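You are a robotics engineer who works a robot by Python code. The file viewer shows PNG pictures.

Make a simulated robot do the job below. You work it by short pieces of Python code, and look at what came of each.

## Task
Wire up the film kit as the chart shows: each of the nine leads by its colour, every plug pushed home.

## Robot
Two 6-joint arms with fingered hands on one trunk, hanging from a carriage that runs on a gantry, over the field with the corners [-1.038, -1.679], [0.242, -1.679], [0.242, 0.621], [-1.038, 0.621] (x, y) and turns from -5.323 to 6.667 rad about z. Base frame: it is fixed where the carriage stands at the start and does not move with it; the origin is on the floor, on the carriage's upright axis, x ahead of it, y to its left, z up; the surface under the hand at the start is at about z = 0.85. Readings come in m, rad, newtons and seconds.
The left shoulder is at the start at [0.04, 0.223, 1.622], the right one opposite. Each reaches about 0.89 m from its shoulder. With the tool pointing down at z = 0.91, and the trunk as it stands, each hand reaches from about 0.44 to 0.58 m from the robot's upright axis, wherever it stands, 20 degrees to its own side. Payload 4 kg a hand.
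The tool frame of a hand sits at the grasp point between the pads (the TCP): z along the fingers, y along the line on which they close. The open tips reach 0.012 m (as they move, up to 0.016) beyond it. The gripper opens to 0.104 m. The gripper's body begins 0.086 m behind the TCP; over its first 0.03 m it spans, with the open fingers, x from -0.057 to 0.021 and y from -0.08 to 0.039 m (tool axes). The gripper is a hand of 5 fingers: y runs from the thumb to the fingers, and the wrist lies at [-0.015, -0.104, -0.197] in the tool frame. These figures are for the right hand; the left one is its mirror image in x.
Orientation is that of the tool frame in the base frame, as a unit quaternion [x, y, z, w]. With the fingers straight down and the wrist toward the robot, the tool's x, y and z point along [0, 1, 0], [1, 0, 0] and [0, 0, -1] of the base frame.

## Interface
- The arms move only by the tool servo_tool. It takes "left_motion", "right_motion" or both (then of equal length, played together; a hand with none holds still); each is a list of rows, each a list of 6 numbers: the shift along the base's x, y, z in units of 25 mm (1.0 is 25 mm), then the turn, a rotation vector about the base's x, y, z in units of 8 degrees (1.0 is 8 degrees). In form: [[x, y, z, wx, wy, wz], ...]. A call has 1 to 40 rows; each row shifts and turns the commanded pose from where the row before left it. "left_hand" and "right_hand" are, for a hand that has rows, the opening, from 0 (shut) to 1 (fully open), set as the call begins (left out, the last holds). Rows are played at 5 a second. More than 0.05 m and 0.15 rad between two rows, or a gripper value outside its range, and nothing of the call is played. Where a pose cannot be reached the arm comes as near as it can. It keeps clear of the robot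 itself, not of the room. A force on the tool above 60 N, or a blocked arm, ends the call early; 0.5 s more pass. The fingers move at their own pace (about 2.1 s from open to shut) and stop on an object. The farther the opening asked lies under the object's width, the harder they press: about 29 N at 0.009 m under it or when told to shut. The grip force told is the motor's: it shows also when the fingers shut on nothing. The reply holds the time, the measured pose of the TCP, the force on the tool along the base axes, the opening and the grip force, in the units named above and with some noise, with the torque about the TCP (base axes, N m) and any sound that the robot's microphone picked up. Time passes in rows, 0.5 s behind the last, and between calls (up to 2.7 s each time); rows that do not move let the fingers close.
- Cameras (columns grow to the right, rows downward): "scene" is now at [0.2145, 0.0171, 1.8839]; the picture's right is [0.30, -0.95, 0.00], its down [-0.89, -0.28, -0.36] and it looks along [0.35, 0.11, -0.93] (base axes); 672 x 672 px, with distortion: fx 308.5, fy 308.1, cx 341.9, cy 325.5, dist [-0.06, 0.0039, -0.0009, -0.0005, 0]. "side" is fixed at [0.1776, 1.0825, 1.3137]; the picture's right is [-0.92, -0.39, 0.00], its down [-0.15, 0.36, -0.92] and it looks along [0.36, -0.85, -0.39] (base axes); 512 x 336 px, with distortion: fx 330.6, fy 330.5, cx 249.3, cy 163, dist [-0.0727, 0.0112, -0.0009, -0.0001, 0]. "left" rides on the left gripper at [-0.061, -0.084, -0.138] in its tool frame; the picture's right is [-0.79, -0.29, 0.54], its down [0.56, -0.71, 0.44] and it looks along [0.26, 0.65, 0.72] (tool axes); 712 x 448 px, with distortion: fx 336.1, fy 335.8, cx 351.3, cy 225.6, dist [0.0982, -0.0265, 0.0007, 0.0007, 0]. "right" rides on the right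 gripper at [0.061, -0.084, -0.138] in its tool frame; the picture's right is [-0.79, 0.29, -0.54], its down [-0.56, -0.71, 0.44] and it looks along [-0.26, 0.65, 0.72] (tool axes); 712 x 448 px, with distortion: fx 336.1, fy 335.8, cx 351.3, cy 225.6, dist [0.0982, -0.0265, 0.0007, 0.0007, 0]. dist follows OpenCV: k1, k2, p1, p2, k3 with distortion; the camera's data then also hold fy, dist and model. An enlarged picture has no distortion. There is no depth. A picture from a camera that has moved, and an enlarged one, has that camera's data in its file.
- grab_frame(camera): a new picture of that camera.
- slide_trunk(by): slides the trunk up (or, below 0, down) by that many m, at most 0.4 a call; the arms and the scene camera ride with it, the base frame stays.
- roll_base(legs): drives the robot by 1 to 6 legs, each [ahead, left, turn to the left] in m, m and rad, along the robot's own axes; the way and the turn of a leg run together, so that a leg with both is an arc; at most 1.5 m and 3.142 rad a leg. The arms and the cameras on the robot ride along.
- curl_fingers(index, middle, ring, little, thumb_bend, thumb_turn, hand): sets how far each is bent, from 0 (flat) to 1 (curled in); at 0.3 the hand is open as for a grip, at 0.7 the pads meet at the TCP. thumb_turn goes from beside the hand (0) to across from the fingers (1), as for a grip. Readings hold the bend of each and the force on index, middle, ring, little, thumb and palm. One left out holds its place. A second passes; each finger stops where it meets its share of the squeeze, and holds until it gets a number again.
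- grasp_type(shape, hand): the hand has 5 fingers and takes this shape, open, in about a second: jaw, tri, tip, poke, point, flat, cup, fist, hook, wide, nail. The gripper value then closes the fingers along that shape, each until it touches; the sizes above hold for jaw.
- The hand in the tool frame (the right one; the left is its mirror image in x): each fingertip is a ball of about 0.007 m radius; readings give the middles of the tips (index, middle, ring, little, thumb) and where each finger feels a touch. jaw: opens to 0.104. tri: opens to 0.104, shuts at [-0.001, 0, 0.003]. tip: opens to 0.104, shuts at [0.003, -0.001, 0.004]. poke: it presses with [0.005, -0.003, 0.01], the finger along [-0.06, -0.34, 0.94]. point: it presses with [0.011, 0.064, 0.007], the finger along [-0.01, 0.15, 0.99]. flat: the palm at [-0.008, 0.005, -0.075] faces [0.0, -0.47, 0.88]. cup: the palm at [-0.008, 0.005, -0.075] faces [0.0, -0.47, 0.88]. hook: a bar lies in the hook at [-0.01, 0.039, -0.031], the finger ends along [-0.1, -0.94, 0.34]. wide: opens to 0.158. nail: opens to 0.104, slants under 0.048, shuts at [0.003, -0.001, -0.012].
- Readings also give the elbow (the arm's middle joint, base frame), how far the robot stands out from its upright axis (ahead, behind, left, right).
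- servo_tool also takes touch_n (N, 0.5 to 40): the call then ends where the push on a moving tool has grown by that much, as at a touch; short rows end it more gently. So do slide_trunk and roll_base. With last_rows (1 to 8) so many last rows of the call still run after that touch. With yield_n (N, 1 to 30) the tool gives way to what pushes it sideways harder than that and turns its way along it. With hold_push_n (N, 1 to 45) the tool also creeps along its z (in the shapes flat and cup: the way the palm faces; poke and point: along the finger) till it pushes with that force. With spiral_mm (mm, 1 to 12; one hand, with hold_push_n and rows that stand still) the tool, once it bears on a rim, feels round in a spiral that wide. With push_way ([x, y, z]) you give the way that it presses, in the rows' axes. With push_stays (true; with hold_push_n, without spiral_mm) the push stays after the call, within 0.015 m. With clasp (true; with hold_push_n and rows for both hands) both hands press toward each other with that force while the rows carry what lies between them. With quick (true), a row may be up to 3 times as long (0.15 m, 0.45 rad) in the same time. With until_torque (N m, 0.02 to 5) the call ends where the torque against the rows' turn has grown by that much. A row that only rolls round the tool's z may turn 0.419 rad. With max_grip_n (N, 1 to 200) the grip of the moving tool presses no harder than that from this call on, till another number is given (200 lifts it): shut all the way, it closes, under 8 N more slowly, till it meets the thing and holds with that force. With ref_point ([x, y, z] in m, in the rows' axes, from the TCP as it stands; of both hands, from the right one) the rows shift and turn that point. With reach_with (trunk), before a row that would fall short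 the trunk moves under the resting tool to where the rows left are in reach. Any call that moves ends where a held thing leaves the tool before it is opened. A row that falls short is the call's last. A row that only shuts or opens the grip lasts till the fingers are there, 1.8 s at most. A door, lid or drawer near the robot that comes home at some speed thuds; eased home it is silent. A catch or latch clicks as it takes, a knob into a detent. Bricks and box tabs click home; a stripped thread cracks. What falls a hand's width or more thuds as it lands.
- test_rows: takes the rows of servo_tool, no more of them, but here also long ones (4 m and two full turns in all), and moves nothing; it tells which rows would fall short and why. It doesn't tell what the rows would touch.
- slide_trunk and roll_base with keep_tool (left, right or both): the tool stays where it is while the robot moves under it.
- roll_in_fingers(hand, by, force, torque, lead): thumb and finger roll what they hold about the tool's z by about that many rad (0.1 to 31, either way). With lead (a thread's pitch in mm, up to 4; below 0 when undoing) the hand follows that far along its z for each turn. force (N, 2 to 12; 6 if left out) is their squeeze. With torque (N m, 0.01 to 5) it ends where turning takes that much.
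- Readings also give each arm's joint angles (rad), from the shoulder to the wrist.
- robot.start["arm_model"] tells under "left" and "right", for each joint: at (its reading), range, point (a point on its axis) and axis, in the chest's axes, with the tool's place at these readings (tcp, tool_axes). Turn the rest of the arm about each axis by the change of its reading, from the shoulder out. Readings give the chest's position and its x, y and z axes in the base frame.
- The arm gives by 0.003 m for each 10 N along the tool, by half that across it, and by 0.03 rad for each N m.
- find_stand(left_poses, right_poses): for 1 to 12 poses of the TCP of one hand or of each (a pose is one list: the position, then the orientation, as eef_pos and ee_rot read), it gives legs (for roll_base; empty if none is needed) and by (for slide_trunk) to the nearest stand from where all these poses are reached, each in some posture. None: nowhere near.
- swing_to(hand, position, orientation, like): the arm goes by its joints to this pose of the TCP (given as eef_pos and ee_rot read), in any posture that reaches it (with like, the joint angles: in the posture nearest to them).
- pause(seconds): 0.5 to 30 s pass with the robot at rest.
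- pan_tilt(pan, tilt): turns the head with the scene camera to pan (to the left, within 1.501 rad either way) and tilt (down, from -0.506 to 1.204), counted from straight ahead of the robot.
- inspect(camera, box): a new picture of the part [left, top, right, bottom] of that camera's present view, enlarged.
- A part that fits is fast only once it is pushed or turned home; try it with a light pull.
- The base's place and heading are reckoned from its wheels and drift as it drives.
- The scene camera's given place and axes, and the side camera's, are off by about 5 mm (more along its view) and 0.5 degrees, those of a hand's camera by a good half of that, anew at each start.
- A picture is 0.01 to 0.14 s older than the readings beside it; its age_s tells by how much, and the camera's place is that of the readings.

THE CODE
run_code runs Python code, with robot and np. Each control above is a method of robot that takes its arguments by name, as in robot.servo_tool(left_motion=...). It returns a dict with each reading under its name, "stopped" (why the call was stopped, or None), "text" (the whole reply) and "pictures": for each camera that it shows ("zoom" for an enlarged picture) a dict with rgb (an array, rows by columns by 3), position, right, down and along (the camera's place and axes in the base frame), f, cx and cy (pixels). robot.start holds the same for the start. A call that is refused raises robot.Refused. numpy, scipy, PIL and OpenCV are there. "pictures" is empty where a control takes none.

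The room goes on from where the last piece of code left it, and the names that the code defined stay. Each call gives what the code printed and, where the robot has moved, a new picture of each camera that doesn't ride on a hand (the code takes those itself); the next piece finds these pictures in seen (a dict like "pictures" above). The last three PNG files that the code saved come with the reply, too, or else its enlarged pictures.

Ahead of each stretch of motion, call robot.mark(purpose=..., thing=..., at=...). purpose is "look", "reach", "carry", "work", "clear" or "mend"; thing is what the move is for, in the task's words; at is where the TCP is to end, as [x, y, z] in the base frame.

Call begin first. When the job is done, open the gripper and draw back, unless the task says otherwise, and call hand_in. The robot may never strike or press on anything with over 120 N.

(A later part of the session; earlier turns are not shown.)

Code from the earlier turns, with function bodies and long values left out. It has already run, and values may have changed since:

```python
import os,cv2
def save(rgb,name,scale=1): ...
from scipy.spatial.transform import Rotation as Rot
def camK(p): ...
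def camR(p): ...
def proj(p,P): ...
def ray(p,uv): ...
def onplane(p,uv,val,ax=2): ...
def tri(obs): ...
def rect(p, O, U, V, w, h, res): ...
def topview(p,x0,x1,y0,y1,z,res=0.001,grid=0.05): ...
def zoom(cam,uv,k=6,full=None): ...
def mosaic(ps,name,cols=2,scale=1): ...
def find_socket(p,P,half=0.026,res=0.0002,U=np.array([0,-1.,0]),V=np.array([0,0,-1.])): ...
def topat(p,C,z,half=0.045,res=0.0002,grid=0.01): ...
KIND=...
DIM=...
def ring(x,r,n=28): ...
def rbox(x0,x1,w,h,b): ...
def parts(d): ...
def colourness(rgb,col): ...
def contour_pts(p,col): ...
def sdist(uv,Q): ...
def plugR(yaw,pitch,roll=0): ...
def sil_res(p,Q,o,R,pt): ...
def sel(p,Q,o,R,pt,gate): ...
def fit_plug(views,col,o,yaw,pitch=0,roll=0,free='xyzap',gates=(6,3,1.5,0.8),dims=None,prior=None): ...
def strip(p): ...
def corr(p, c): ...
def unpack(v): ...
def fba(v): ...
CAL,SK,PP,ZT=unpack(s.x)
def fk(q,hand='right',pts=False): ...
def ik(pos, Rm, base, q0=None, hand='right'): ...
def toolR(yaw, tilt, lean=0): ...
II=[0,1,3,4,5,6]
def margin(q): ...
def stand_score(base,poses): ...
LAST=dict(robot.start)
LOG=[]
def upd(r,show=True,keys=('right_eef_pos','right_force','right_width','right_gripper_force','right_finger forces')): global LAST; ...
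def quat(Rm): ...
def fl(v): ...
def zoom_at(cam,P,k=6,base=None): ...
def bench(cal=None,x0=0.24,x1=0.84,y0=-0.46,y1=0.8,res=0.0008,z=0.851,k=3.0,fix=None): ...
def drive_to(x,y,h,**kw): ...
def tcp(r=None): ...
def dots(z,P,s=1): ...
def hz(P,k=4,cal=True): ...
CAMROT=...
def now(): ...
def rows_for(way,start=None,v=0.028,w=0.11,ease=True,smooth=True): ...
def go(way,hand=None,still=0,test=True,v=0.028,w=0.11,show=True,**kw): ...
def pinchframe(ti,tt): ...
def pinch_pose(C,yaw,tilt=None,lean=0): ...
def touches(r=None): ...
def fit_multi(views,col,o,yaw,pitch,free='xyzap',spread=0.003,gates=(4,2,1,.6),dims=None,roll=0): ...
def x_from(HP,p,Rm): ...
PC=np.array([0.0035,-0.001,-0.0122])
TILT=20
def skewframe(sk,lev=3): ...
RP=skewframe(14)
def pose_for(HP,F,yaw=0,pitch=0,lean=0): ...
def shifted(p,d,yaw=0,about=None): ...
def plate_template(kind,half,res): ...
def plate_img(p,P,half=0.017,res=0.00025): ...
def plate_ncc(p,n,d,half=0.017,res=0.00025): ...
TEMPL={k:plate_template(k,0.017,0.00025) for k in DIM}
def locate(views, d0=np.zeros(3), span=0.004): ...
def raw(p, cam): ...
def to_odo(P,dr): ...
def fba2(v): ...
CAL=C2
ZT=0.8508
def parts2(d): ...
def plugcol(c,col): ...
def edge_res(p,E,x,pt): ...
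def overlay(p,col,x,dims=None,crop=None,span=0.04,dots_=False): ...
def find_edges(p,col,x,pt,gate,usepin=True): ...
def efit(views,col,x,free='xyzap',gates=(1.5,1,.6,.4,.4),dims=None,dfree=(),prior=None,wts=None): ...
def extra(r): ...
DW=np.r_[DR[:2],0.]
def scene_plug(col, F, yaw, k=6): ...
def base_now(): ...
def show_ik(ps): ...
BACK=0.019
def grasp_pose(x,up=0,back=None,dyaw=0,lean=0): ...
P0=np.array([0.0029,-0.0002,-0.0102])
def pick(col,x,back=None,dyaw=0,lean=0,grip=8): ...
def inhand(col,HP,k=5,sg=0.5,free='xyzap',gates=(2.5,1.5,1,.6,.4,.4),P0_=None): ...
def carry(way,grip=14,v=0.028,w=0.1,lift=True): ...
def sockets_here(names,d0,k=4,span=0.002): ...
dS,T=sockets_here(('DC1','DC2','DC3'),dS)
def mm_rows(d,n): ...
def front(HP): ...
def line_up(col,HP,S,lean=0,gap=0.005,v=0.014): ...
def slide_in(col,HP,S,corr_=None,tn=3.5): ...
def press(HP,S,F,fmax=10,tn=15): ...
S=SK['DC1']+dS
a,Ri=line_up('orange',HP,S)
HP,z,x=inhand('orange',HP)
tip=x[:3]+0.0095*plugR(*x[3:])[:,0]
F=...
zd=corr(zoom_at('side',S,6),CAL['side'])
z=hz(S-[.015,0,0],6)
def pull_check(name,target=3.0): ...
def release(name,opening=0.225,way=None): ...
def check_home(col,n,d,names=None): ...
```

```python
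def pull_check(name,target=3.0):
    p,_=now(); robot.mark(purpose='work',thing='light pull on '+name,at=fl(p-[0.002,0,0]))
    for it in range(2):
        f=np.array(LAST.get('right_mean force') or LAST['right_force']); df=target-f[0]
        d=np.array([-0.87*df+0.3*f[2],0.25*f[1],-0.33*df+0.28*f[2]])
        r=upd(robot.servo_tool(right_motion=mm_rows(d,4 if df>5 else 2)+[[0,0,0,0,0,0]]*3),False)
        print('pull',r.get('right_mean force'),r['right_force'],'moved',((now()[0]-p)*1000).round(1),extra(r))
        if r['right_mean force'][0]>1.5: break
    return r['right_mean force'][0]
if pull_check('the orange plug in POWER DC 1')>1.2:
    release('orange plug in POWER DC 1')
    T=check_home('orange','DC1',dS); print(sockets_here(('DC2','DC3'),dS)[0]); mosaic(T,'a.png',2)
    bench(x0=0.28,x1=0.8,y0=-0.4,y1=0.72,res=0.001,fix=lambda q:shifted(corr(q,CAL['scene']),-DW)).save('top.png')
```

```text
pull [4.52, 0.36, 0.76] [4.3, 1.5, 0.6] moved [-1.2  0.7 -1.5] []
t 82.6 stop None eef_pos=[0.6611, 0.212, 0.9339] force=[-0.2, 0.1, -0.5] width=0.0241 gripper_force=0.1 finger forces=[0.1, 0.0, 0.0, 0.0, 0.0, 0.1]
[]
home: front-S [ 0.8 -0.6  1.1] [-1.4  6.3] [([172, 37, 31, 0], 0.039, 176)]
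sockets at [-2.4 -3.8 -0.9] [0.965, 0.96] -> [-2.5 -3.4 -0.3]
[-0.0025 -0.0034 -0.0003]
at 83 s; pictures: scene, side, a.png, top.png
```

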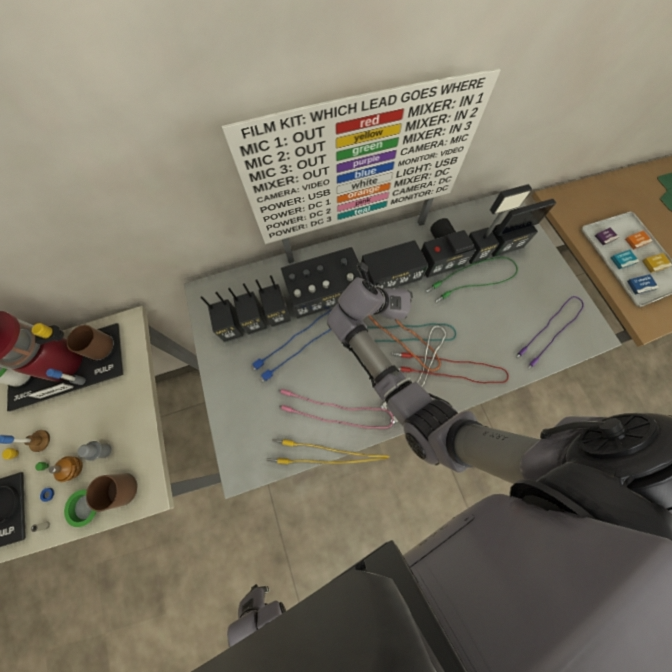

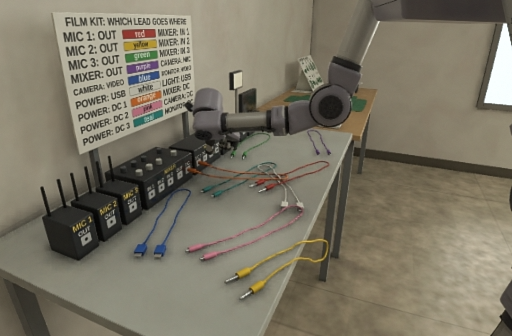

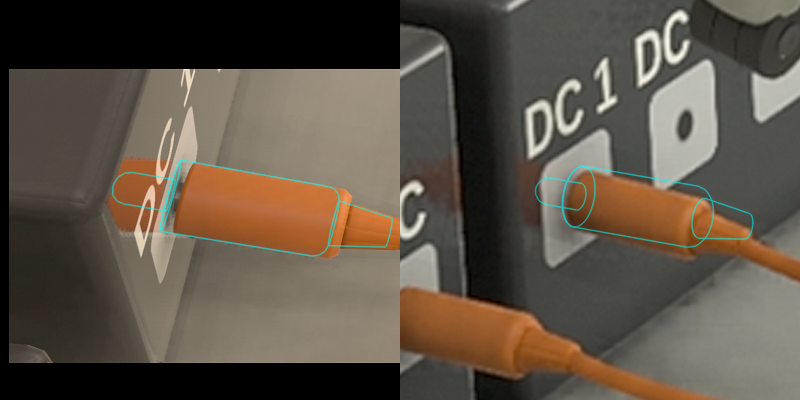

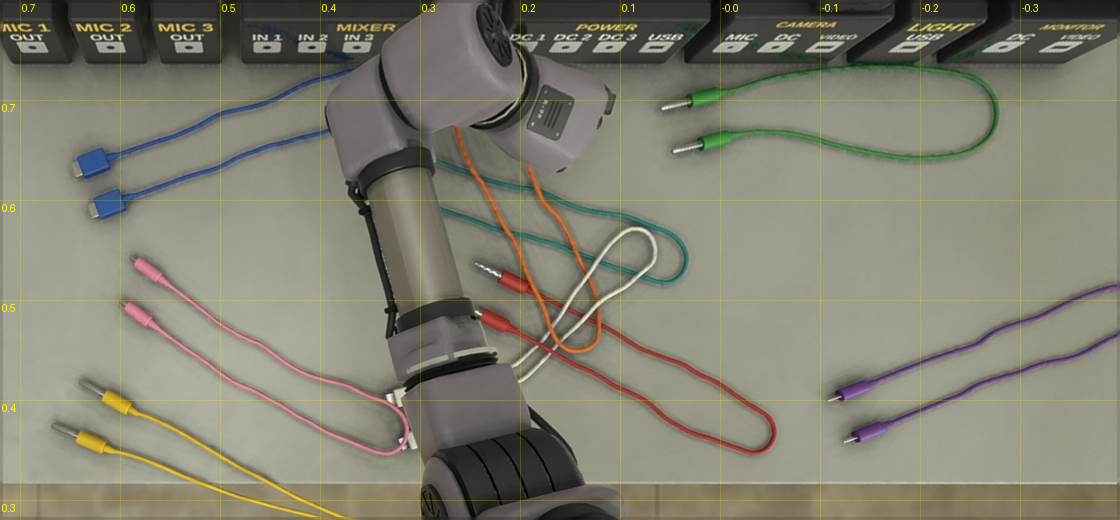

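```python
S=SK['DC1']+dS; z=hz(S+[-0.008,0,0],6)
x,q=efit([z],'orange',np.r_[S-[0.002,0,0],0,0.03,0],gates=(1.5,1,.6,.4)); print('front-S',((x[:3]-S)*1000).round(1),np.degrees(x[3:5]).round(1),q)
zd=corr(zoom_at('side',SK['DC1']+[0,.03,0],6),CAL['side'])
for n in ('DC1','MDC'):
    x2,q=efit([zd],'orange',np.r_[SK[n]-[0.001,0,0],0,0.03,0],free='xzp',gates=(2,1.5,1,.8)); print(n,((x2[:3]-SK[n])*1000).round(1),np.degrees(x2[3:5]).round(1),q)
mosaic([cv2.resize(z['rgb'][60:400,120:600],None,fx=1.5,fy=1.5,interpolation=cv2.INTER_CUBIC),cv2.resize(zd['rgb'][80:250,130:370],None,fx=3,fy=3,interpolation=cv2.INTER_CUBIC)],'a.png',2)
for r_ in LOG[-7:]: print(r_['time_s'],r_['right_eef_pos'],r_['right_force'],r_['right_width'],extra(r_))
```

```text
front-S [-1.6 -0.8  0.1] [-3.4  1.4] [([220, 53, 30, 0], 0.036, 287)]
DC1 [-1.   0.  -0.1] [0.  4.7] [([109, 22, 18, 0], 0.172, 62)]
MDC [-0.2  0.   0. ] [0.  3.2] [([116, 22, 21, 0], 0.114, 82)]
70.2 [0.7005, 0.2104, 0.8816] [-0.2, 0.2, 0.2] 0.0054 []
72.9 [0.7083, 0.2117, 0.8802] [-1.1, -1.1, 0.7] 0.0047 []
75.4 [0.716, 0.212, 0.8796] [-7.7, -1.3, -0.4] 0.0053 ['heard: snap']
77.1 [0.7135, 0.2113, 0.8803] [-0.2, 0.9, 1.3] 0.005 []
78.4 [0.7127, 0.2119, 0.8787] [4.3, 1.5, 0.6] 0.005 []
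80.8 [0.7123, 0.2113, 0.88] [-0.6, 0.2, -0.5] 0.0242 []
82.6 [0.6611, 0.212, 0.9339] [-0.2, 0.1, -0.5] 0.0241 []
at 83 s; pictures: a.png
```

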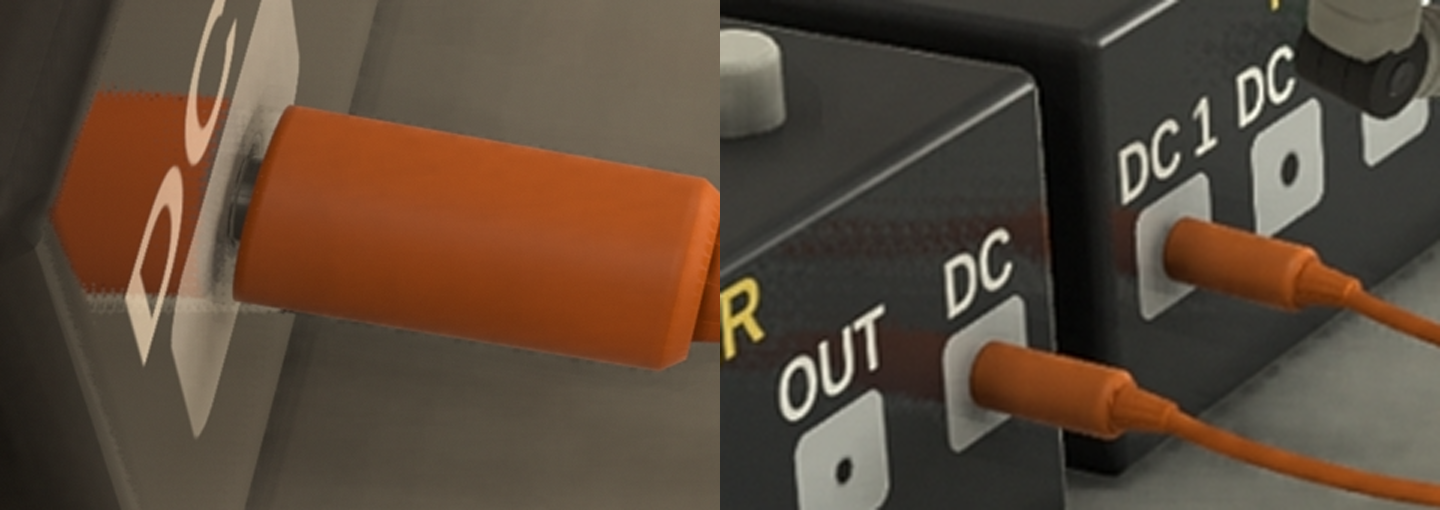

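```python
pg=np.array([0.7125,0.2112,0.8798]); robot.mark(purpose='mend',thing='press the orange plug fully home in POWER DC 1',at=fl(pg+[0.002,0,0]))
r=go([(pg+[-0.004,0,0.02],None),(pg,None)],v=0.014)
r=upd(robot.servo_tool(right_motion=[[0,0,0,0,0,0]],right_hand=0.0,max_grip_n=14))
z0=hz(S+[-0.02,0,0],6); zd0=corr(zoom_at('side',SK['DC1'],6),CAL['side'])
r=upd(robot.servo_tool(right_motion=mm_rows([11,0,3.8],8)+[[0,0,0,0,0,0]]*2,touch_n=14)); print(extra(r),r.get('right_mean force'))
z1=hz(S+[-0.02,0,0],6); zd1=corr(zoom_at('side',SK['DC1'],6),CAL['side'])
mosaic([overlay(z_,'orange',np.r_[SK['DC1'],0,0,0],crop=400,span=0.03) for z_ in (zd0,zd1)],'a.png',2)
```

```text
t 84.6 stop None eef_pos=[0.7121, 0.213, 0.8786] force=[0.2, 0.8, 0.1] width=0.0241 gripper_force=0.1 finger forces=[0.1, 0.0, 0.0, 0.1, 0.0, 0.0]
t 85.9 stop None eef_pos=[0.7122, 0.2122, 0.8795] force=[0.1, -1.4, -0.4] width=0.0069 gripper_force=13.9 finger forces=[7.7, 0.1, 0.0, 0.1, 6.0, 0.1]
t 88.0 stop None eef_pos=[0.7168, 0.211, 0.8784] force=[-12.8, -2.9, 0.8] width=0.0052 gripper_force=14.5 finger forces=[15.7, 0.0, 0.0, 0.0, 11.3, 0.1]
[] [-12.54, -2.67, 1.81]
at 88 s; pictures: scene, side, a.png
```

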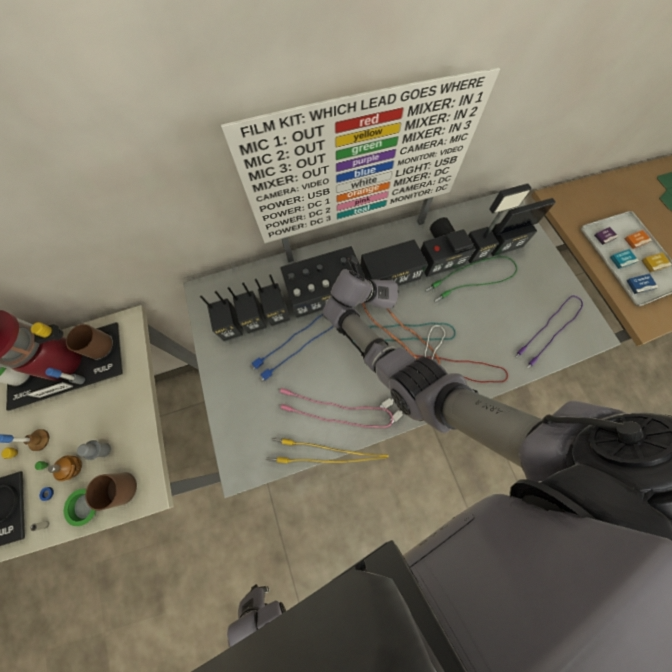

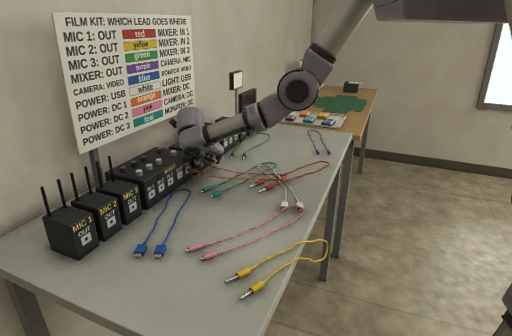

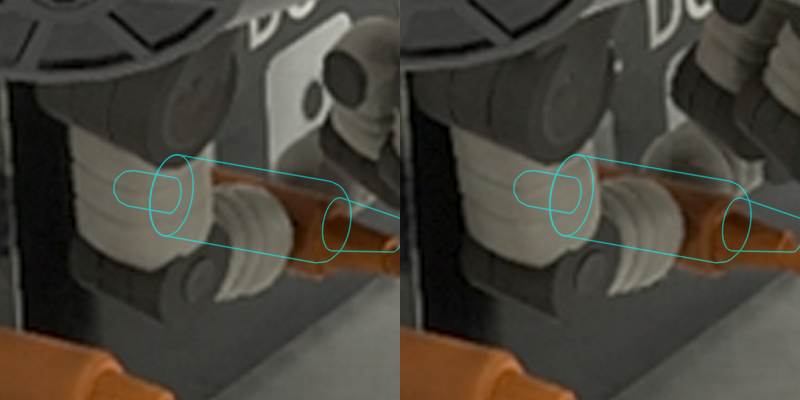

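```python
r=upd(robot.servo_tool(right_motion=mm_rows([0,-1,1.8],2)+mm_rows([-8.6,0,-3.6],4))); print(extra(r))
release('orange plug in POWER DC 1')
z=hz(S+[-0.008,0,0],6)
x,q=efit([z],'orange',np.r_[S-[0.001,0,0],0,0.03,0],gates=(1.5,1,.6,.4)); print('front-S',((x[:3]-S)*1000).round(1),np.degrees(x[3:5]).round(1),q); print(sockets_here(('DC2','DC3'),dS)[0])
zd=corr(zoom_at('side',SK['DC1']+[0,.03,0],6),CAL['side'])
for n in ('DC1','MDC'):
    x2,q=efit([zd],'orange',np.r_[SK[n]-[0.001,0,0],0,0.03,0],free='xzp',gates=(2,1.5,1,.8)); print(n,((x2[:3]-SK[n])*1000).round(1),np.degrees(x2[3:5]).round(1),q)
mosaic([z['rgb'][60:400,120:600],cv2.resize(zd['rgb'][80:250,130:370],None,fx=2,fy=2,interpolation=cv2.INTER_CUBIC)],'a.png',2)
```

```text
t 89.5 stop None eef_pos=[0.716, 0.2126, 0.8811] force=[-0.2, -1.9, -1.3] width=0.0049 gripper_force=13.9 finger forces=[14.3, 0.0, 0.1, 0.0, 12.3, 0.0]
[]
t 93.0 stop None eef_pos=[0.6663, 0.2118, 0.9384] force=[-1.4, 0.3, 0.4] width=0.0239 gripper_force=0.2 finger forces=[0.0, 0.0, 0.0, 0.0, 0.0, 0.0]
[]
front-S [-0.3  0.1  0.6] [-3.   0.3] [([219, 53, 28, 0], 0.034, 282)]
sockets at [-2.5 -2.6 -0.6] [0.965, 0.957] -> [-2.6 -2.3 -0.2]
[-0.0026 -0.0023 -0.0002]
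DC1 [0.2 0.  0.1] [0.  2.3] [([110, 22, 11, 0], 0.198, 49)]
MDC [-0.2  0.  -0. ] [0. 3.] [([116, 21, 22, 0], 0.134, 70)]
at 93 s; pictures: scene, side, a.png
```

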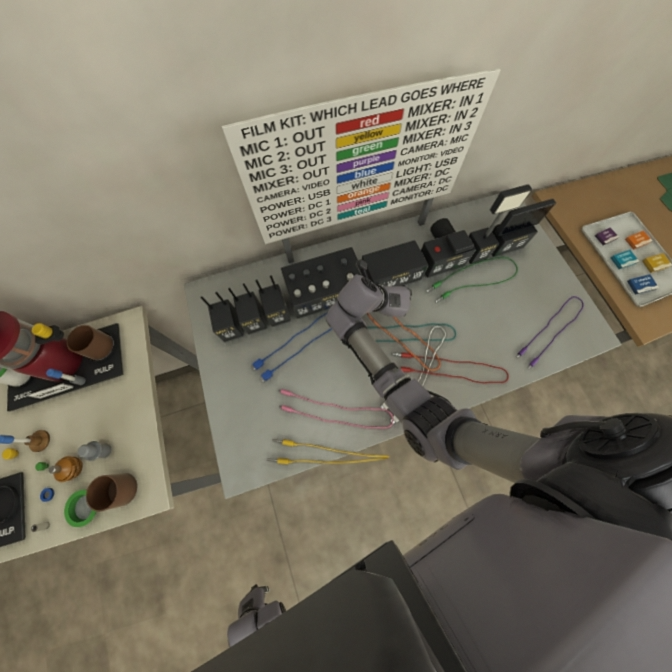

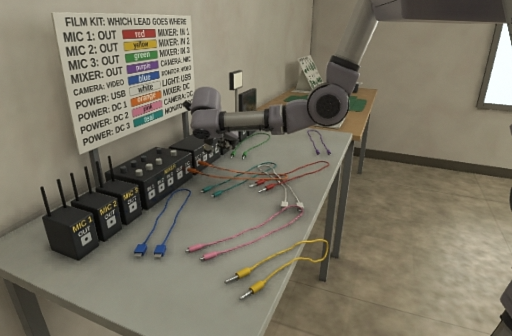

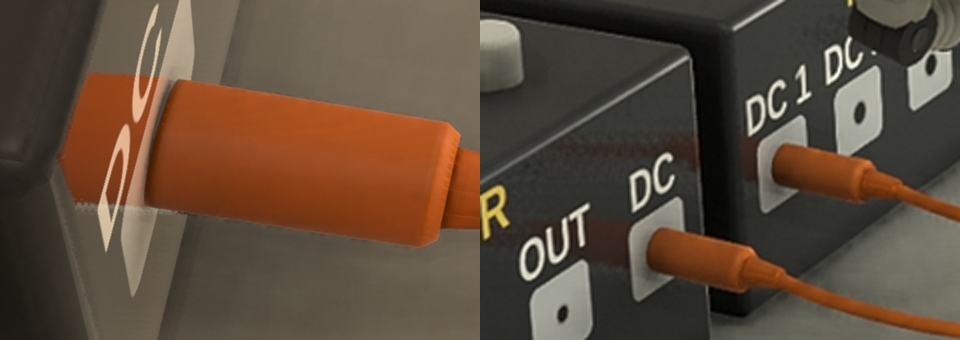

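```python
zd=corr(zoom_at('side',[0.39,0.30,0.855],6),CAL['side']); zs=shifted(corr(zoom_at('scene',[0.39,0.30,0.855],6),CAL['scene']),-DW)
a=topview(zd,0.31,0.46,0.22,0.40,ZT+0.009,0.0004,0.02); b=topview(zs,0.31,0.46,0.22,0.40,ZT+0.009,0.0004,0.02)
mosaic([cv2.resize(zd['rgb'],None,fx=1.1,fy=1.1)[:,50:500],a,b],'a.png',3)
```

```text
at 93 s; pictures: a.png
```

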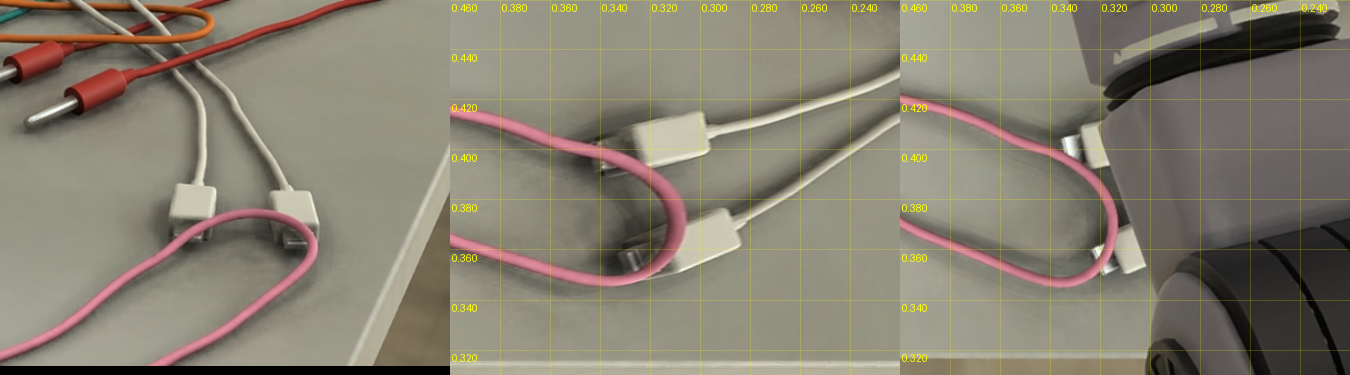

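```python
DIM['hdmi'].update(b=.002,r1=.004,r2=.0026); DIM['usb'].update(b=.002,r1=.004,r2=.0026)
T=[];BL=[]
for F,yw in (((0.594,0.629),106),((0.636,0.643),107)):
    F=np.r_[F,ZT+0.0055]; zs=shifted(corr(zoom_at('scene',F,6),CAL['scene']),-DW); zd=corr(zoom_at('side',F,6),CAL['side'])
    x,q=fit_multi([zs],'blue',F,np.radians(yw),0,free='xya',gates=(8,4,2,1),spread=0.005)
    x,q,dd=efit([zs,zd],'blue',x,free='xyza',dfree=('w','h','L','b','pl','pw'),gates=(3,2,1.5,1,.7,.5)); print(x,np.degrees(x[3]),q,{k:round(v*1000,2) for k,v in dd.items()}); BL.append(x)
    T+=[overlay(zs,'blue',x,dd,crop=350,span=0.035),overlay(zd,'blue',x,dd,crop=350,span=0.035)]
mosaic(T,'a.png',4)
def best_stands(poses,xs=(0.05,0.12,0.18),ys=(0.3,0.4,0.5,0.6),hs=(0,0.3,0.6,0.9),n=6,z=1.473):
    res=[]
    for bx in xs:
        for by in ys:
            for h in hs:
                m=9;qs=[]
                for pos,Rm in poses:
                    q,e=ik(pos,Rm,(bx,by,h,z)); m=min(m,margin(q)-e*5); qs.append(q)
                    if m<0: break
                res.append((round(float(m),2),bx,by,h,np.array(qs)[[0,-1]][:,II].round(1).tolist()))
    for r_ in sorted(res)[::-1][:n]: print(r_)
best_stands([grasp_pose(BL[0]),grasp_pose(BL[0],0.06)],xs=(0.05,0.12,0.18),ys=(0.5,0.6),hs=(0.5,0.7,0.9,1.1))
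HPN=(np.array([0.0195,-0.0052,-0.0035]),Rot.from_matrix(RP@Rot.from_euler('y',-TILT,degrees=True).as_matrix()@np.diag([1.,-1,-1])).as_matrix()); print(HPN[1][:,0],HP[1][:,0],HP[0]); print((toolR(0,TILT)@RP.T).T[:,0])
best_stands([pose_for(HP,SK['CVID']),pose_for(HP,SK['CVID']-[.07,0,0])],xs=(0.12,0.18,0.22),ys=(0.1,0.2,0.3),hs=(0,0.3,0.6))
```

```text
[0.5894 0.6223 0.8564 1.9361 0.     0.    ] 110.92892344846871 [([154, 33, 46], 0.051, 180), ([173, 4, 52], 0.034, 215)] {'w': 10.44, 'h': 5.87, 'L': 27.6, 'pw': 6.95, 'ph': 2.25, 'pl': 7.88, 'b': 1.81, 'r1': 4.0, 'r2': 2.6}
[0.6301 0.6385 0.8566 1.933  0.     0.    ] 110.75285092987305 [([151, 33, 56], 0.132, 111), ([172, 5, 55], 0.06, 202)] {'w': 10.42, 'h': 5.88, 'L': 27.59, 'pw': 6.84, 'ph': 2.25, 'pl': 7.89, 'b': 1.89, 'r1': 4.0, 'r2': 2.6}
(0.59, 0.05, 0.5, 0.7, [[-0.0, 0.0, 1.3, -0.1, -0.6, 0.8], [-0.1, 0.0, 1.6, -0.1, -0.8, 0.8]])
(0.55, 0.05, 0.6, 0.5, [[-0.0, 0.0, 1.4, 0.1, -0.7, 0.5], [-0.1, 0.0, 1.6, 0.1, -0.9, 0.5]])
(0.47, 0.05, 0.5, 0.9, [[-0.2, 0.2, 1.4, -0.2, -0.6, 1.1], [-0.2, 0.2, 1.7, -0.1, -0.8, 1.1]])
(0.45, 0.12, 0.5, 0.7, [[-0.2, -0.1, 1.5, -0.3, -0.6, 0.8], [-0.2, -0.1, 1.7, -0.2, -0.8, 0.7]])
(0.44, 0.05, 0.6, 0.7, [[-0.2, 0.2, 1.5, 0.1, -0.6, 0.8], [-0.2, 0.2, 1.7, 0.1, -0.8, 0.8]])
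(0.44, 0.05, 0.5, 0.5, [[0.1, -0.2, 1.2, -0.2, -0.6, 0.6], [0.1, -0.2, 1.4, -0.2, -0.8, 0.5]])
[ 0.9074 -0.2447  0.3416] [ 0.9188 -0.2462  0.3085] [ 0.0197 -0.0042 -0.0042]
[ 0.9074 -0.2447  0.3416]
(0.66, 0.22, 0.3, 0, [[0.2, -0.0, 1.0, -0.7, -1.3, 2.2], [0.0, -0.0, 1.3, -0.7, -1.3, 2.1]])
(0.58, 0.18, 0.3, 0.3, [[0.1, 0.3, 1.2, -0.4, -1.4, 2.3], [-0.1, 0.2, 1.4, -0.4, -1.4, 2.3]])
(0.57, 0.22, 0.3, 0.3, [[-0.0, 0.3, 1.3, -0.4, -1.4, 2.3], [-0.3, 0.2, 1.5, -0.5, -1.4, 2.4]])
(0.53, 0.22, 0.2, 0.3, [[0.0, 0.0, 1.3, -0.7, -1.5, 2.3], [-0.2, -0.0, 1.5, -0.7, -1.5, 2.3]])
(0.53, 0.18, 0.2, 0.3, [[0.1, 0.1, 1.2, -0.6, -1.4, 2.3], [-0.1, 0.0, 1.4, -0.7, -1.5, 2.3]])
(0.51, 0.12, 0.3, 0.3, [[0.3, 0.3, 0.9, -0.5, -1.3, 2.3], [0.0, 0.3, 1.2, -0.4, -1.4, 2.3]])
at 93 s; pictures: a.png
```

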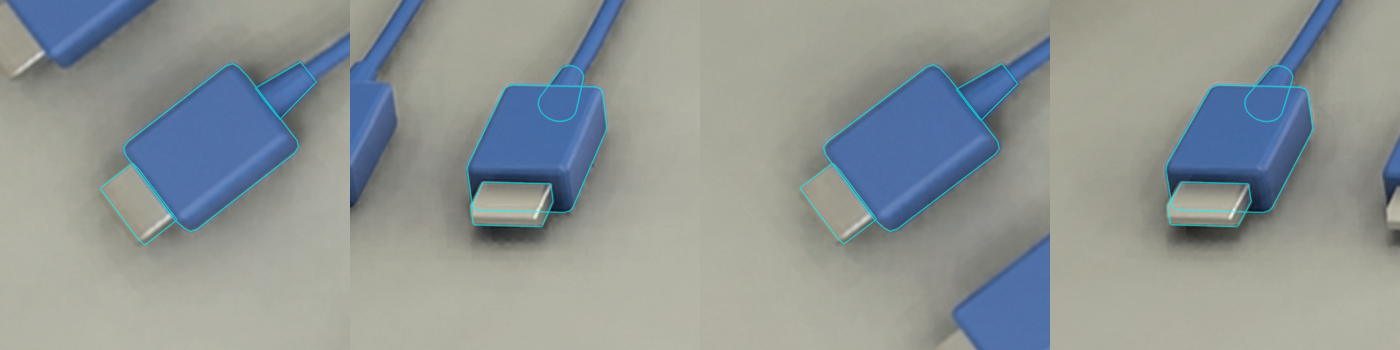

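```python
DIM['hdmi'].update(w=.01045,h=.00588,L=.0277,pw=.00695,pl=.0079,b=.00185)
GRIPS={'nail':dict(PC=np.array([0.0035,-0.001,-0.0122]),RP=skewframe(14,3),TILT=20,H=0.0083,P0=np.array([0.0029,-0.0002,-0.0102])),
       'tip':dict(PC=np.array([0.0033,-0.0018,0.0033]),RP=skewframe(13,1.3),TILT=23,H=0.0075,P0=np.array([0.0025,-0.0012,0.0046]))}
def use(shape):
    global PC,RP,TILT,HGT,P0,SHAPE
    g=GRIPS[shape]; PC,RP,TILT,HGT,P0,SHAPE=g['PC'],g['RP'],g['TILT'],g['H'],g['P0'],shape
def grasp_pose(x,up=0,back=None,dyaw=0,lean=0):
    u=plugR(x[3],0)[:,0]; C=x[:3]-(back or BACK)*u; C[2]=ZT+HGT+up
    return pinch_pose(C,np.degrees(x[3])+dyaw,None,lean)
def ride(pose,b0,b1):
    Rz=Rot.from_euler('z',b1[2]-b0[2]).as_matrix(); return Rz@(pose[0]-[b0[0],b0[1],0])+[b1[0],b1[1],0],Rz@pose[1]
def ride_path(pose,b0,b1,n=7):
    th=b1[2]-b0[2]; out=[]
    def V(t): return np.eye(2) if abs(t)<1e-6 else np.array([[np.sin(t),-(1-np.cos(t))],[1-np.cos(t),np.sin(t)]])/t
    d=np.linalg.solve(V(th),np.array(b1[:2])-b0[:2])
    for s_ in np.linspace(0,1,n):
        b=np.r_[np.array(b0[:2])+V(th*s_)@d*s_,b0[2]+th*s_]; out.append(np.r_[ride(pose,b0,b)[0][:2],b[0]])
    return np.array(out)
def relocalize(names=None):
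    global DW,DH
    scf=robot.grab_frame(camera='scene')['pictures']['scene']; pts=[]
    for n in (names or SK):
        uv=proj(scf,SK[n]+DW)[0]
        if not(20<uv[0]<652 and 20<uv[1]<652): continue
        z_=corr(zoom('scene',uv,6),CAL['scene']); dd,c=locate([(z_,n)],DW,0.005) if False else (None,None)
        X,im,_=find_socket(z_,SK[n]+DW)
        if X is not None:
            Y=onplane(z_,proj(z_,X)[0],SK[n][2]); pts.append((SK[n],Y))
    A=np.array([a for a,b in pts]); B=np.array([b for a,b in pts]); D=B-A; ok=np.abs(D[:,1]-np.median(D[:,1]))<0.006; A,D=A[ok],D[ok]
    sl=np.polyfit(A[:,1],D[:,0],1) if np.ptp(A[:,1])>0.15 else np.array([0,D[:,0].mean()])
    DH=-sl[0]; DWf=lambda y:np.array([np.polyval(sl,y),D[:,1].mean(),0]); by=LAST['robot x, y, heading'][1]; DW=DWf(by-0.25)
    print('drift',(DW*1000).round(1),'heading',round(DH,4),'n',len(A)); return DWf
DH=0
b0=base_now(); b1=(0.06,0.56,0.6); print(ride_path(now(),b0,b1).round(3).T)
use('tip'); BACK=0.016
robot.mark(purpose='reach',thing='blue lead, first plug',at=fl(grasp_pose(BL[0])[0]))
drive_to(*b1); DWf=relocalize()
upd(robot.grasp_type(shape='tip',hand='right'),False)
x=BL[0].copy(); x[:3]+=DWf(x[1]); a,Rg=grasp_pose(x,0.03); show_ik([(a,Rg)])
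p,Rm=now(); r=go([(a+[0,0,0.025],Rg),(a,Rg)],hand=0.29,v=0.025,w=0.12)
z=hz(x[:3]-0.008*plugR(x[3],0)[:,0],3.5); x,q=efit([z],'blue',x,free='xya',gates=(4,3,2,1,.6,.4)); print(x,np.degrees(x[3]),q,LAST['right_fingertips'])
mosaic([overlay(z,'blue',x),robot.grab_frame(camera='right')['pictures']['right']],'a.png',2,0.8)
```

```text
[[0.666 0.671 0.672 0.67  0.665 0.656 0.643]
 [0.211 0.265 0.318 0.372 0.425 0.478 0.53 ]
 [0.138 0.127 0.116 0.104 0.09  0.076 0.06 ]]
t 94.8 stop None eef_pos=[0.6451, 0.5337, 0.937] force=[-0.3, 0.2, 0.3] width=0.0239 robot x, y, heading=[0.0603, 0.5566, 0.61]
drift [-1.1  1.6  0. ] heading 0.0006 n 15
[-0.09  0.06  0.    1.59  0.1  -0.82  0.59] 0.0
t 99.6 stop None eef_pos=[0.5955, 0.6055, 0.8904] force=[0.1, -0.8, 0.4] width=0.0296 gripper_force=0.1 finger forces=[0.1, 0.0, 0.0, 0.1, 0.1, 0.1]
[0.5885 0.6246 0.8564 1.9416 0.     0.    ] 111.24272444390147 [([146, 2, 96], 0.045, 190)] [[0.0072, 0.0206, 0.0038], [-0.0107, -0.0044, -0.0465], [-0.026, -0.0076, -0.0548], [-0.0419, -0.0102, -0.0616], [-0.0001, -0.0247, 0.0022]]
at 100 s; pictures: scene, side, a.png
```

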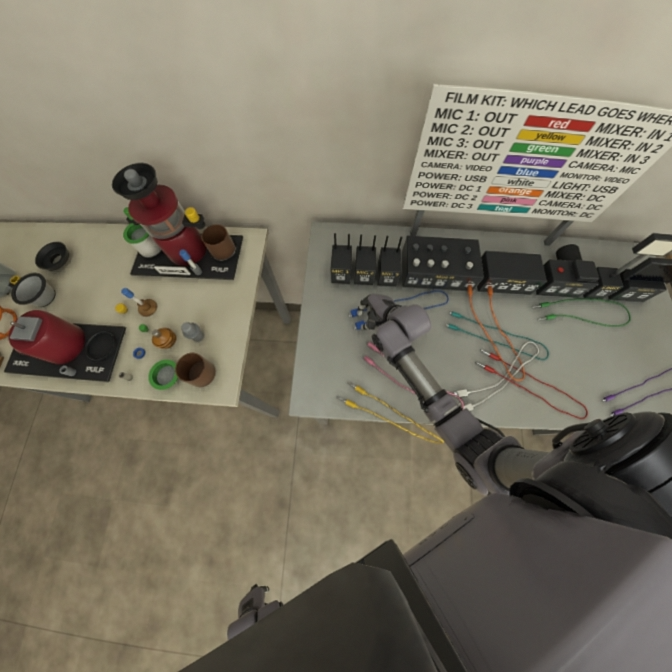

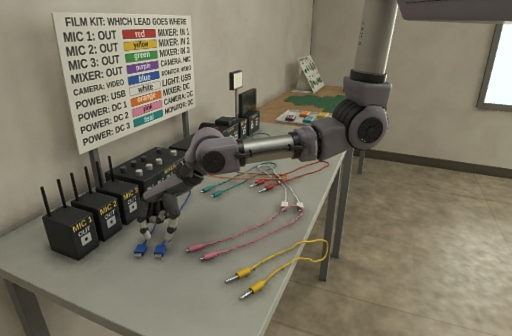

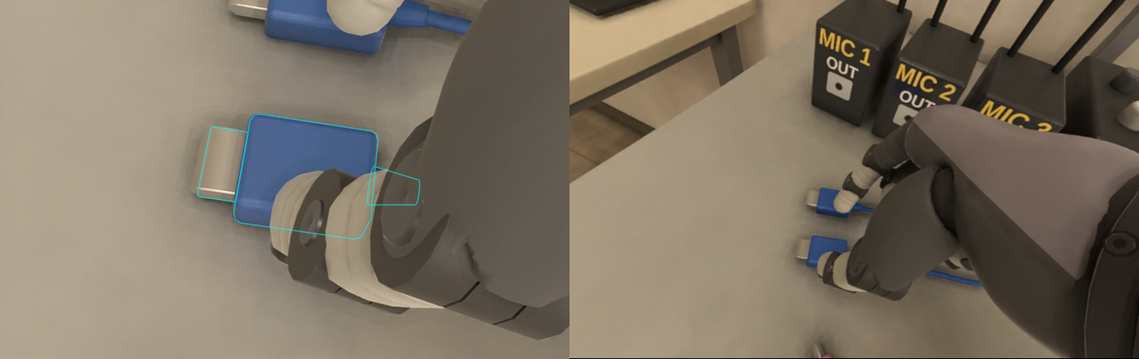

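```python
def pick(col,x,back=None,dyaw=0,lean=0,grip=8):
    a,Rg=grasp_pose(x,0.004,back,dyaw,lean)
    rows=rows_for([(a,Rg)],v=0.007,ease=False)+[[0,0,-0.06,0,0,0]]*7
    r=upd(robot.servo_tool(right_motion=rows,touch_n=2.5),False)
    p,Rm=now(); P=p+np.array(LAST['right_fingertips'])@Rm.T; print('down: tips above bench',((P[[0,4],2]-ZT)*1000).round(1),r['right_finger forces'],bool(r['stopped']))
    if (P[[0,4],2]-ZT).mean()>0.0108: raise RuntimeError('stopped high')
    r=upd(robot.servo_tool(right_motion=[[0,0,0,0,0,0]]*5,right_hand=0.0,max_grip_n=grip,hold_push_n=3 if SHAPE=='nail' else 2,push_way=[0,0,-1]))
    p,Rm=now(); d=DIM[KIND[col]]; C=p+Rm@P0; u=plugR(x[3],0)[:,0]; x0=x.copy(); x0[:2]=(C+u*(back or BACK))[:2]
    z=hz(x0[:3]+u*(d['pl']-0.024)/2,4.5); best=None
    for dy in (0,0.1,-0.1):
        y,q=efit([z],col,x0+[0,0,0,dy,0,0],free='xya',gates=(4,3,2,1,.6,.4))
        if best is None or q[0][2]>best[1][0][2]: best=(y,q)
        if q[0][2]>170: break
    y,q=best; HP=(Rm.T@(y[:3]-p),Rm.T@plugR(*y[3:])); print('gripped',HP[0],HP[1][:,0],q,touches())
    return HP,z,y
HP,zg,y=pick('blue',x,grip=10)
b0=base_now(); b1=(0.20,0.28,0.05)
look=pose_for(HP,SK['CVID']-[0.008+0.065,0,-0.03]); pre=ride(look,b1,b0); print(pre[0],ride_path(pre,b0,b1).round(3).T); show_ik([pre])
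robot.mark(purpose='carry',thing='blue lead, first plug, to CAMERA VIDEO',at=fl(pose_for(HP,SK['CVID'])[0]))
p,Rm=now(); carry([(p+[0,-0.005,0.045],None),pre],grip=13,v=0.022,w=0.1)
HP,z,x=inhand('blue',HP,free='xyzapr'); print(touches(),LAST['right_fingertips'])
mosaic([overlay(zg,'blue',y,crop=448,span=0.028),overlay(z,'blue',x,crop=448,span=0.028)],'a.png',2)
```

```text
down: tips above bench [7.4 8.5] [0.0, 0.1, 0.0, 0.1, 0.8, 0.0] True
t 103.9 stop None eef_pos=[0.5955, 0.6056, 0.8613] force=[0.6, -0.3, 0.9] width=0.0161 gripper_force=4.7 finger forces=[4.2, 0.0, 0.0, 0.1, 5.4, 0.0]
gripped [ 0.0174 -0.0017  0.0126] [ 0.89   -0.2376  0.3892] [([147, 12, 94], 0.059, 179)] [array([0.0061, 0.0103, 0.0043]), array([ 0.0004, -0.0119,  0.0052])]
[0.6217 0.49   0.9255] [[ 0.622  0.647  0.663  0.671  0.67   0.659  0.64 ]
 [ 0.49   0.398  0.304  0.209  0.113  0.019 -0.075]
 [ 0.06   0.094  0.124  0.15   0.171  0.188  0.2  ]]
[-0.05 -0.02  0.    1.52 -0.71 -1.36  2.12] 0.0
t 108.4 stop None eef_pos=[0.6226, 0.49, 0.9249] force=[-0.4, 0.3, 0.2] width=0.0168 gripper_force=6.1 finger forces=[5.6, 0.0, 0.0, 0.0, 5.6, 0.1]
in hand: yaw,pitch,roll [ 28.9   1.  -10.3] [([112, 8, 88], 0.02, 185)] back 17.5 off [ 0.7  1.9 -0.7]
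[array([0.0059, 0.0096, 0.004 ]), array([ 0.0014, -0.0118,  0.0024])] [[0.0066, 0.0143, 0.004], [-0.01, -0.0033, -0.0581], [-0.0273, -0.0033, -0.0653], [-0.0433, -0.0072, -0.0701], [0.0006, -0.0155, 0.0038]]
at 108 s; pictures: scene, side, a.png
```

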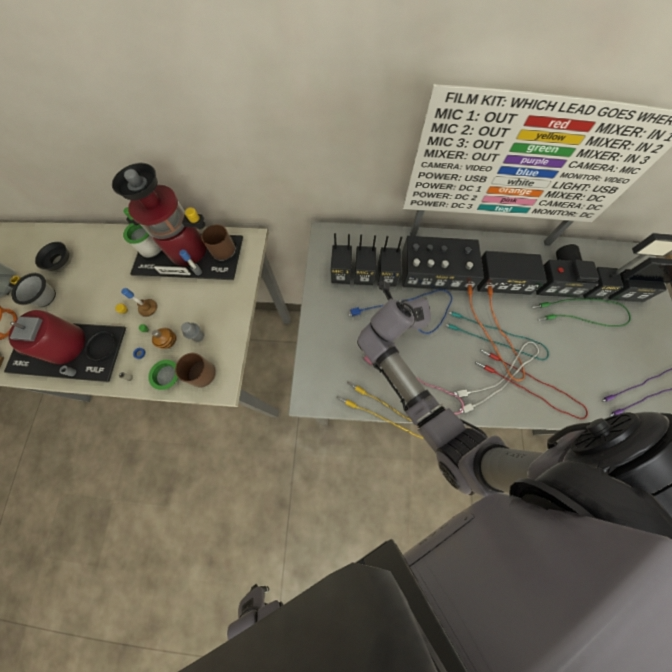

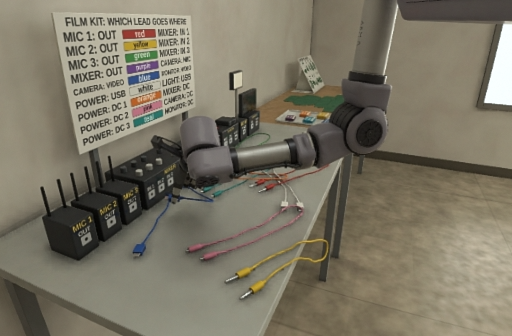

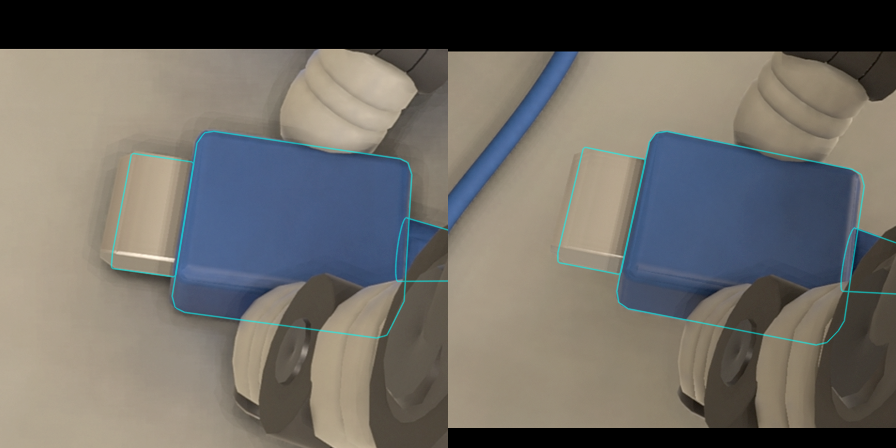

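```python
DIM['hdmi'].update(pl=.0088)
HPT=(HP[0],(lambda p,Rm:None) and HP[1]); 
# keep the roll from the bench
pg,Rgp=zg['position'],None
Rt=camR(raw(zg,'right')).T@CAMROT; HP_table=(HP[0],Rt.T@plugR(*y[3:]))
def keep_roll(HP,HPt):
    a=HPt[1][:,0]; b=HP[1][:,0]; ax=np.cross(a,b); s_=np.linalg.norm(ax)
    return (HP[0],Rot.from_rotvec(ax/max(s_,1e-9)*np.arcsin(s_)).as_matrix()@HPt[1])
HP=keep_roll(HP,HP_table)
r=drive_to(*b1); print(extra(r)); DWf=relocalize()
HP,z,x=inhand('blue',HP); HP=keep_roll(HP,HP_table); print(touches())
dS,T=sockets_here(('CVID','CDC','LUSB'),DWf(-0.08))
def roll_strip(z,x,col):
    d=DIM[KIND[col]]; R=plugR(*x[3:]); n=220; res=0.0002
    im=rect(z,x[:3]+R@[0.012,0.019,d['h']],R@[0,-1,0],R@[-1,0,0],170,n,res); im=(255*(im/255.)**0.7).astype('uint8')
    return cv2.resize(im,None,fx=2,fy=2)
mosaic([overlay(z,'blue',x,crop=440,span=0.028)[:,50:390],roll_strip(zg,y,'blue'),roll_strip(z,x,'blue'),np.vstack(T)],'a.png',4)
```

```text
t 110.8 stop None eef_pos=[0.6524, -0.0617, 0.9247] force=[0.2, -0.1, 0.5] width=0.0163 robot x, y, heading=[0.2035, 0.2855, 0.07]
[]
drift [-2.3 -1.   0. ] heading 0.0004 n 15
in hand: yaw,pitch,roll [ 0.2 12.   0.2] [([112, 11, 89], 0.074, 170)] back 17.6 off [ 0.5  2.2 -0.1]
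[array([0.0056, 0.0108, 0.0041]), array([ 0.0011, -0.0109,  0.0026])]
sockets at [-1.7 -2.1 -0.8] [0.965, 0.947, 0.952] -> [-1.8 -1.9 -0.2]
at 116 s; pictures: scene, side, a.png
```

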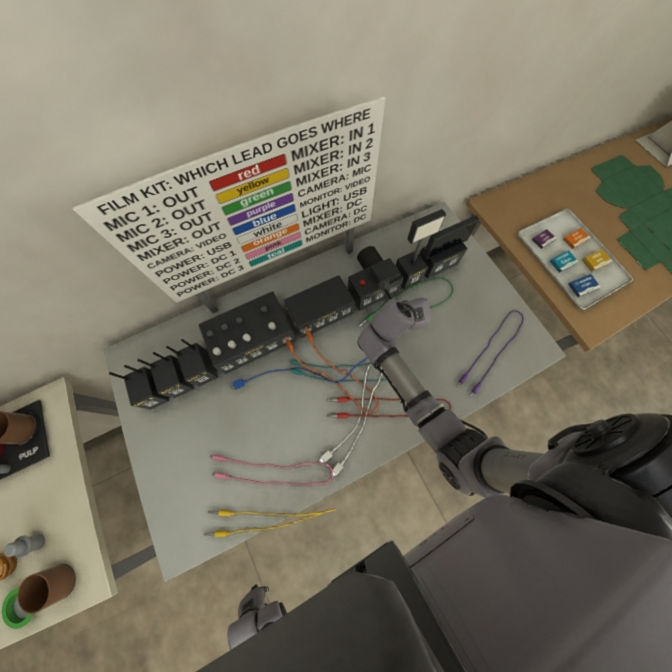

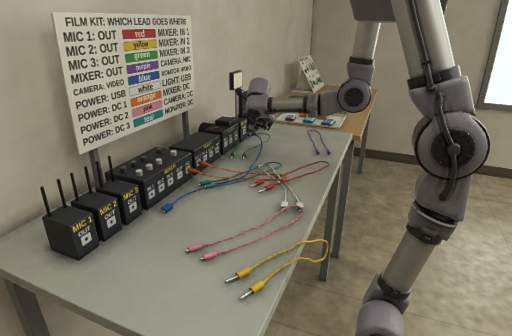

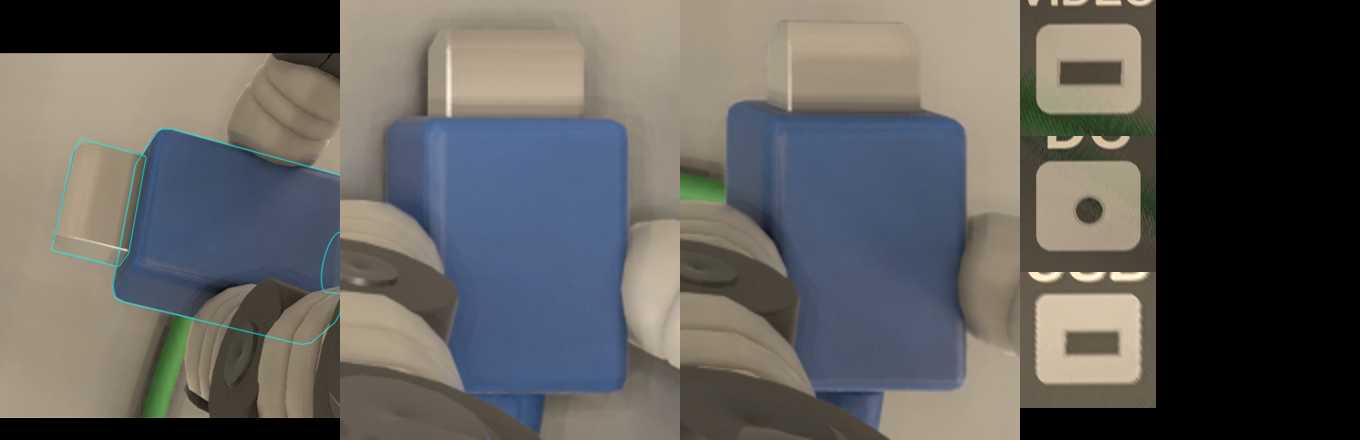

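```python
CMD=None
def go_dr(way,v=0.014,w=0.06,start=None,**kw):
    # dead reckoning from a given start pose, so that reading noise is not fed back
    global CMD
    st=start or CMD; rows=rows_for(way,start=st,v=v,w=w)
    r=upd(robot.servo_tool(right_motion=rows,**kw),False); assert not r['stopped'],r['stopped']
    CMD=(np.array(way[-1][0]),way[-1][1]); return r
def line_up(col,HP,S,lean=0,gap=0.005,v=0.014,pitch=0,**kw):
    pl=DIM[KIND[col]]['pl']; u=plugR(0,np.radians(pitch))[:,0]; F=S-[gap,0,0]-u*pl
    a,Ri=pose_for(HP,F,0,pitch,lean); b,_=pose_for(HP,F-[0.008,0,0],0,pitch,lean)
    return go_dr([(b,Ri),(a,Ri)],v=v,start=now(),**kw)
def tip_error(col,HP,S):
    p,Rm=CMD; R=Rm@HP[1]; tip=p+Rm@HP[0]+R[:,0]*DIM[KIND[col]]['pl']; e=Rot.from_matrix(R).as_euler('ZYX',degrees=True)
    print('tip-S',((tip-S)*1000).round(1),'yaw,pitch',round(e[0],1),round(-e[1],1),'reading-cmd',((now()[0]-p)*1000).round(1)); return tip-S,e[0],-e[1]
S=SK['CVID']+dS+[0,0.0003,0]
r=line_up('blue',HP,S,pitch=1,right_hand=0.0,max_grip_n=16); print(r['right_gripper_force'],r['right_force'])
HP,z,x=inhand('blue',HP); HP=keep_roll(HP,HP_table); e=tip_error('blue',HP,S)
zd=corr(zoom_at('side',S,6),CAL['side'])
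mosaic([overlay(z,'blue',x,crop=440,span=0.028),robot.grab_frame(camera='right')['pictures']['right']['rgb'][:440,130:570],overlay(zd,'blue',x-np.r_[dS,0,0,0],crop=440,span=0.08)],'a.png',3)
```

```text
7.3 [0.4, 0.7, -0.9]
in hand: yaw,pitch,roll [ 0. 17.  0.] [([69, 0, 88], 0.047, 122)] back 18.4 off [ 0.2  0.8 -0.2]
tip-S [-5.4  1.4  7.4] yaw,pitch -0.1 16.6 reading-cmd [-1.3 -0.3 -0.6]
at 122 s; pictures: scene, side, a.png
```

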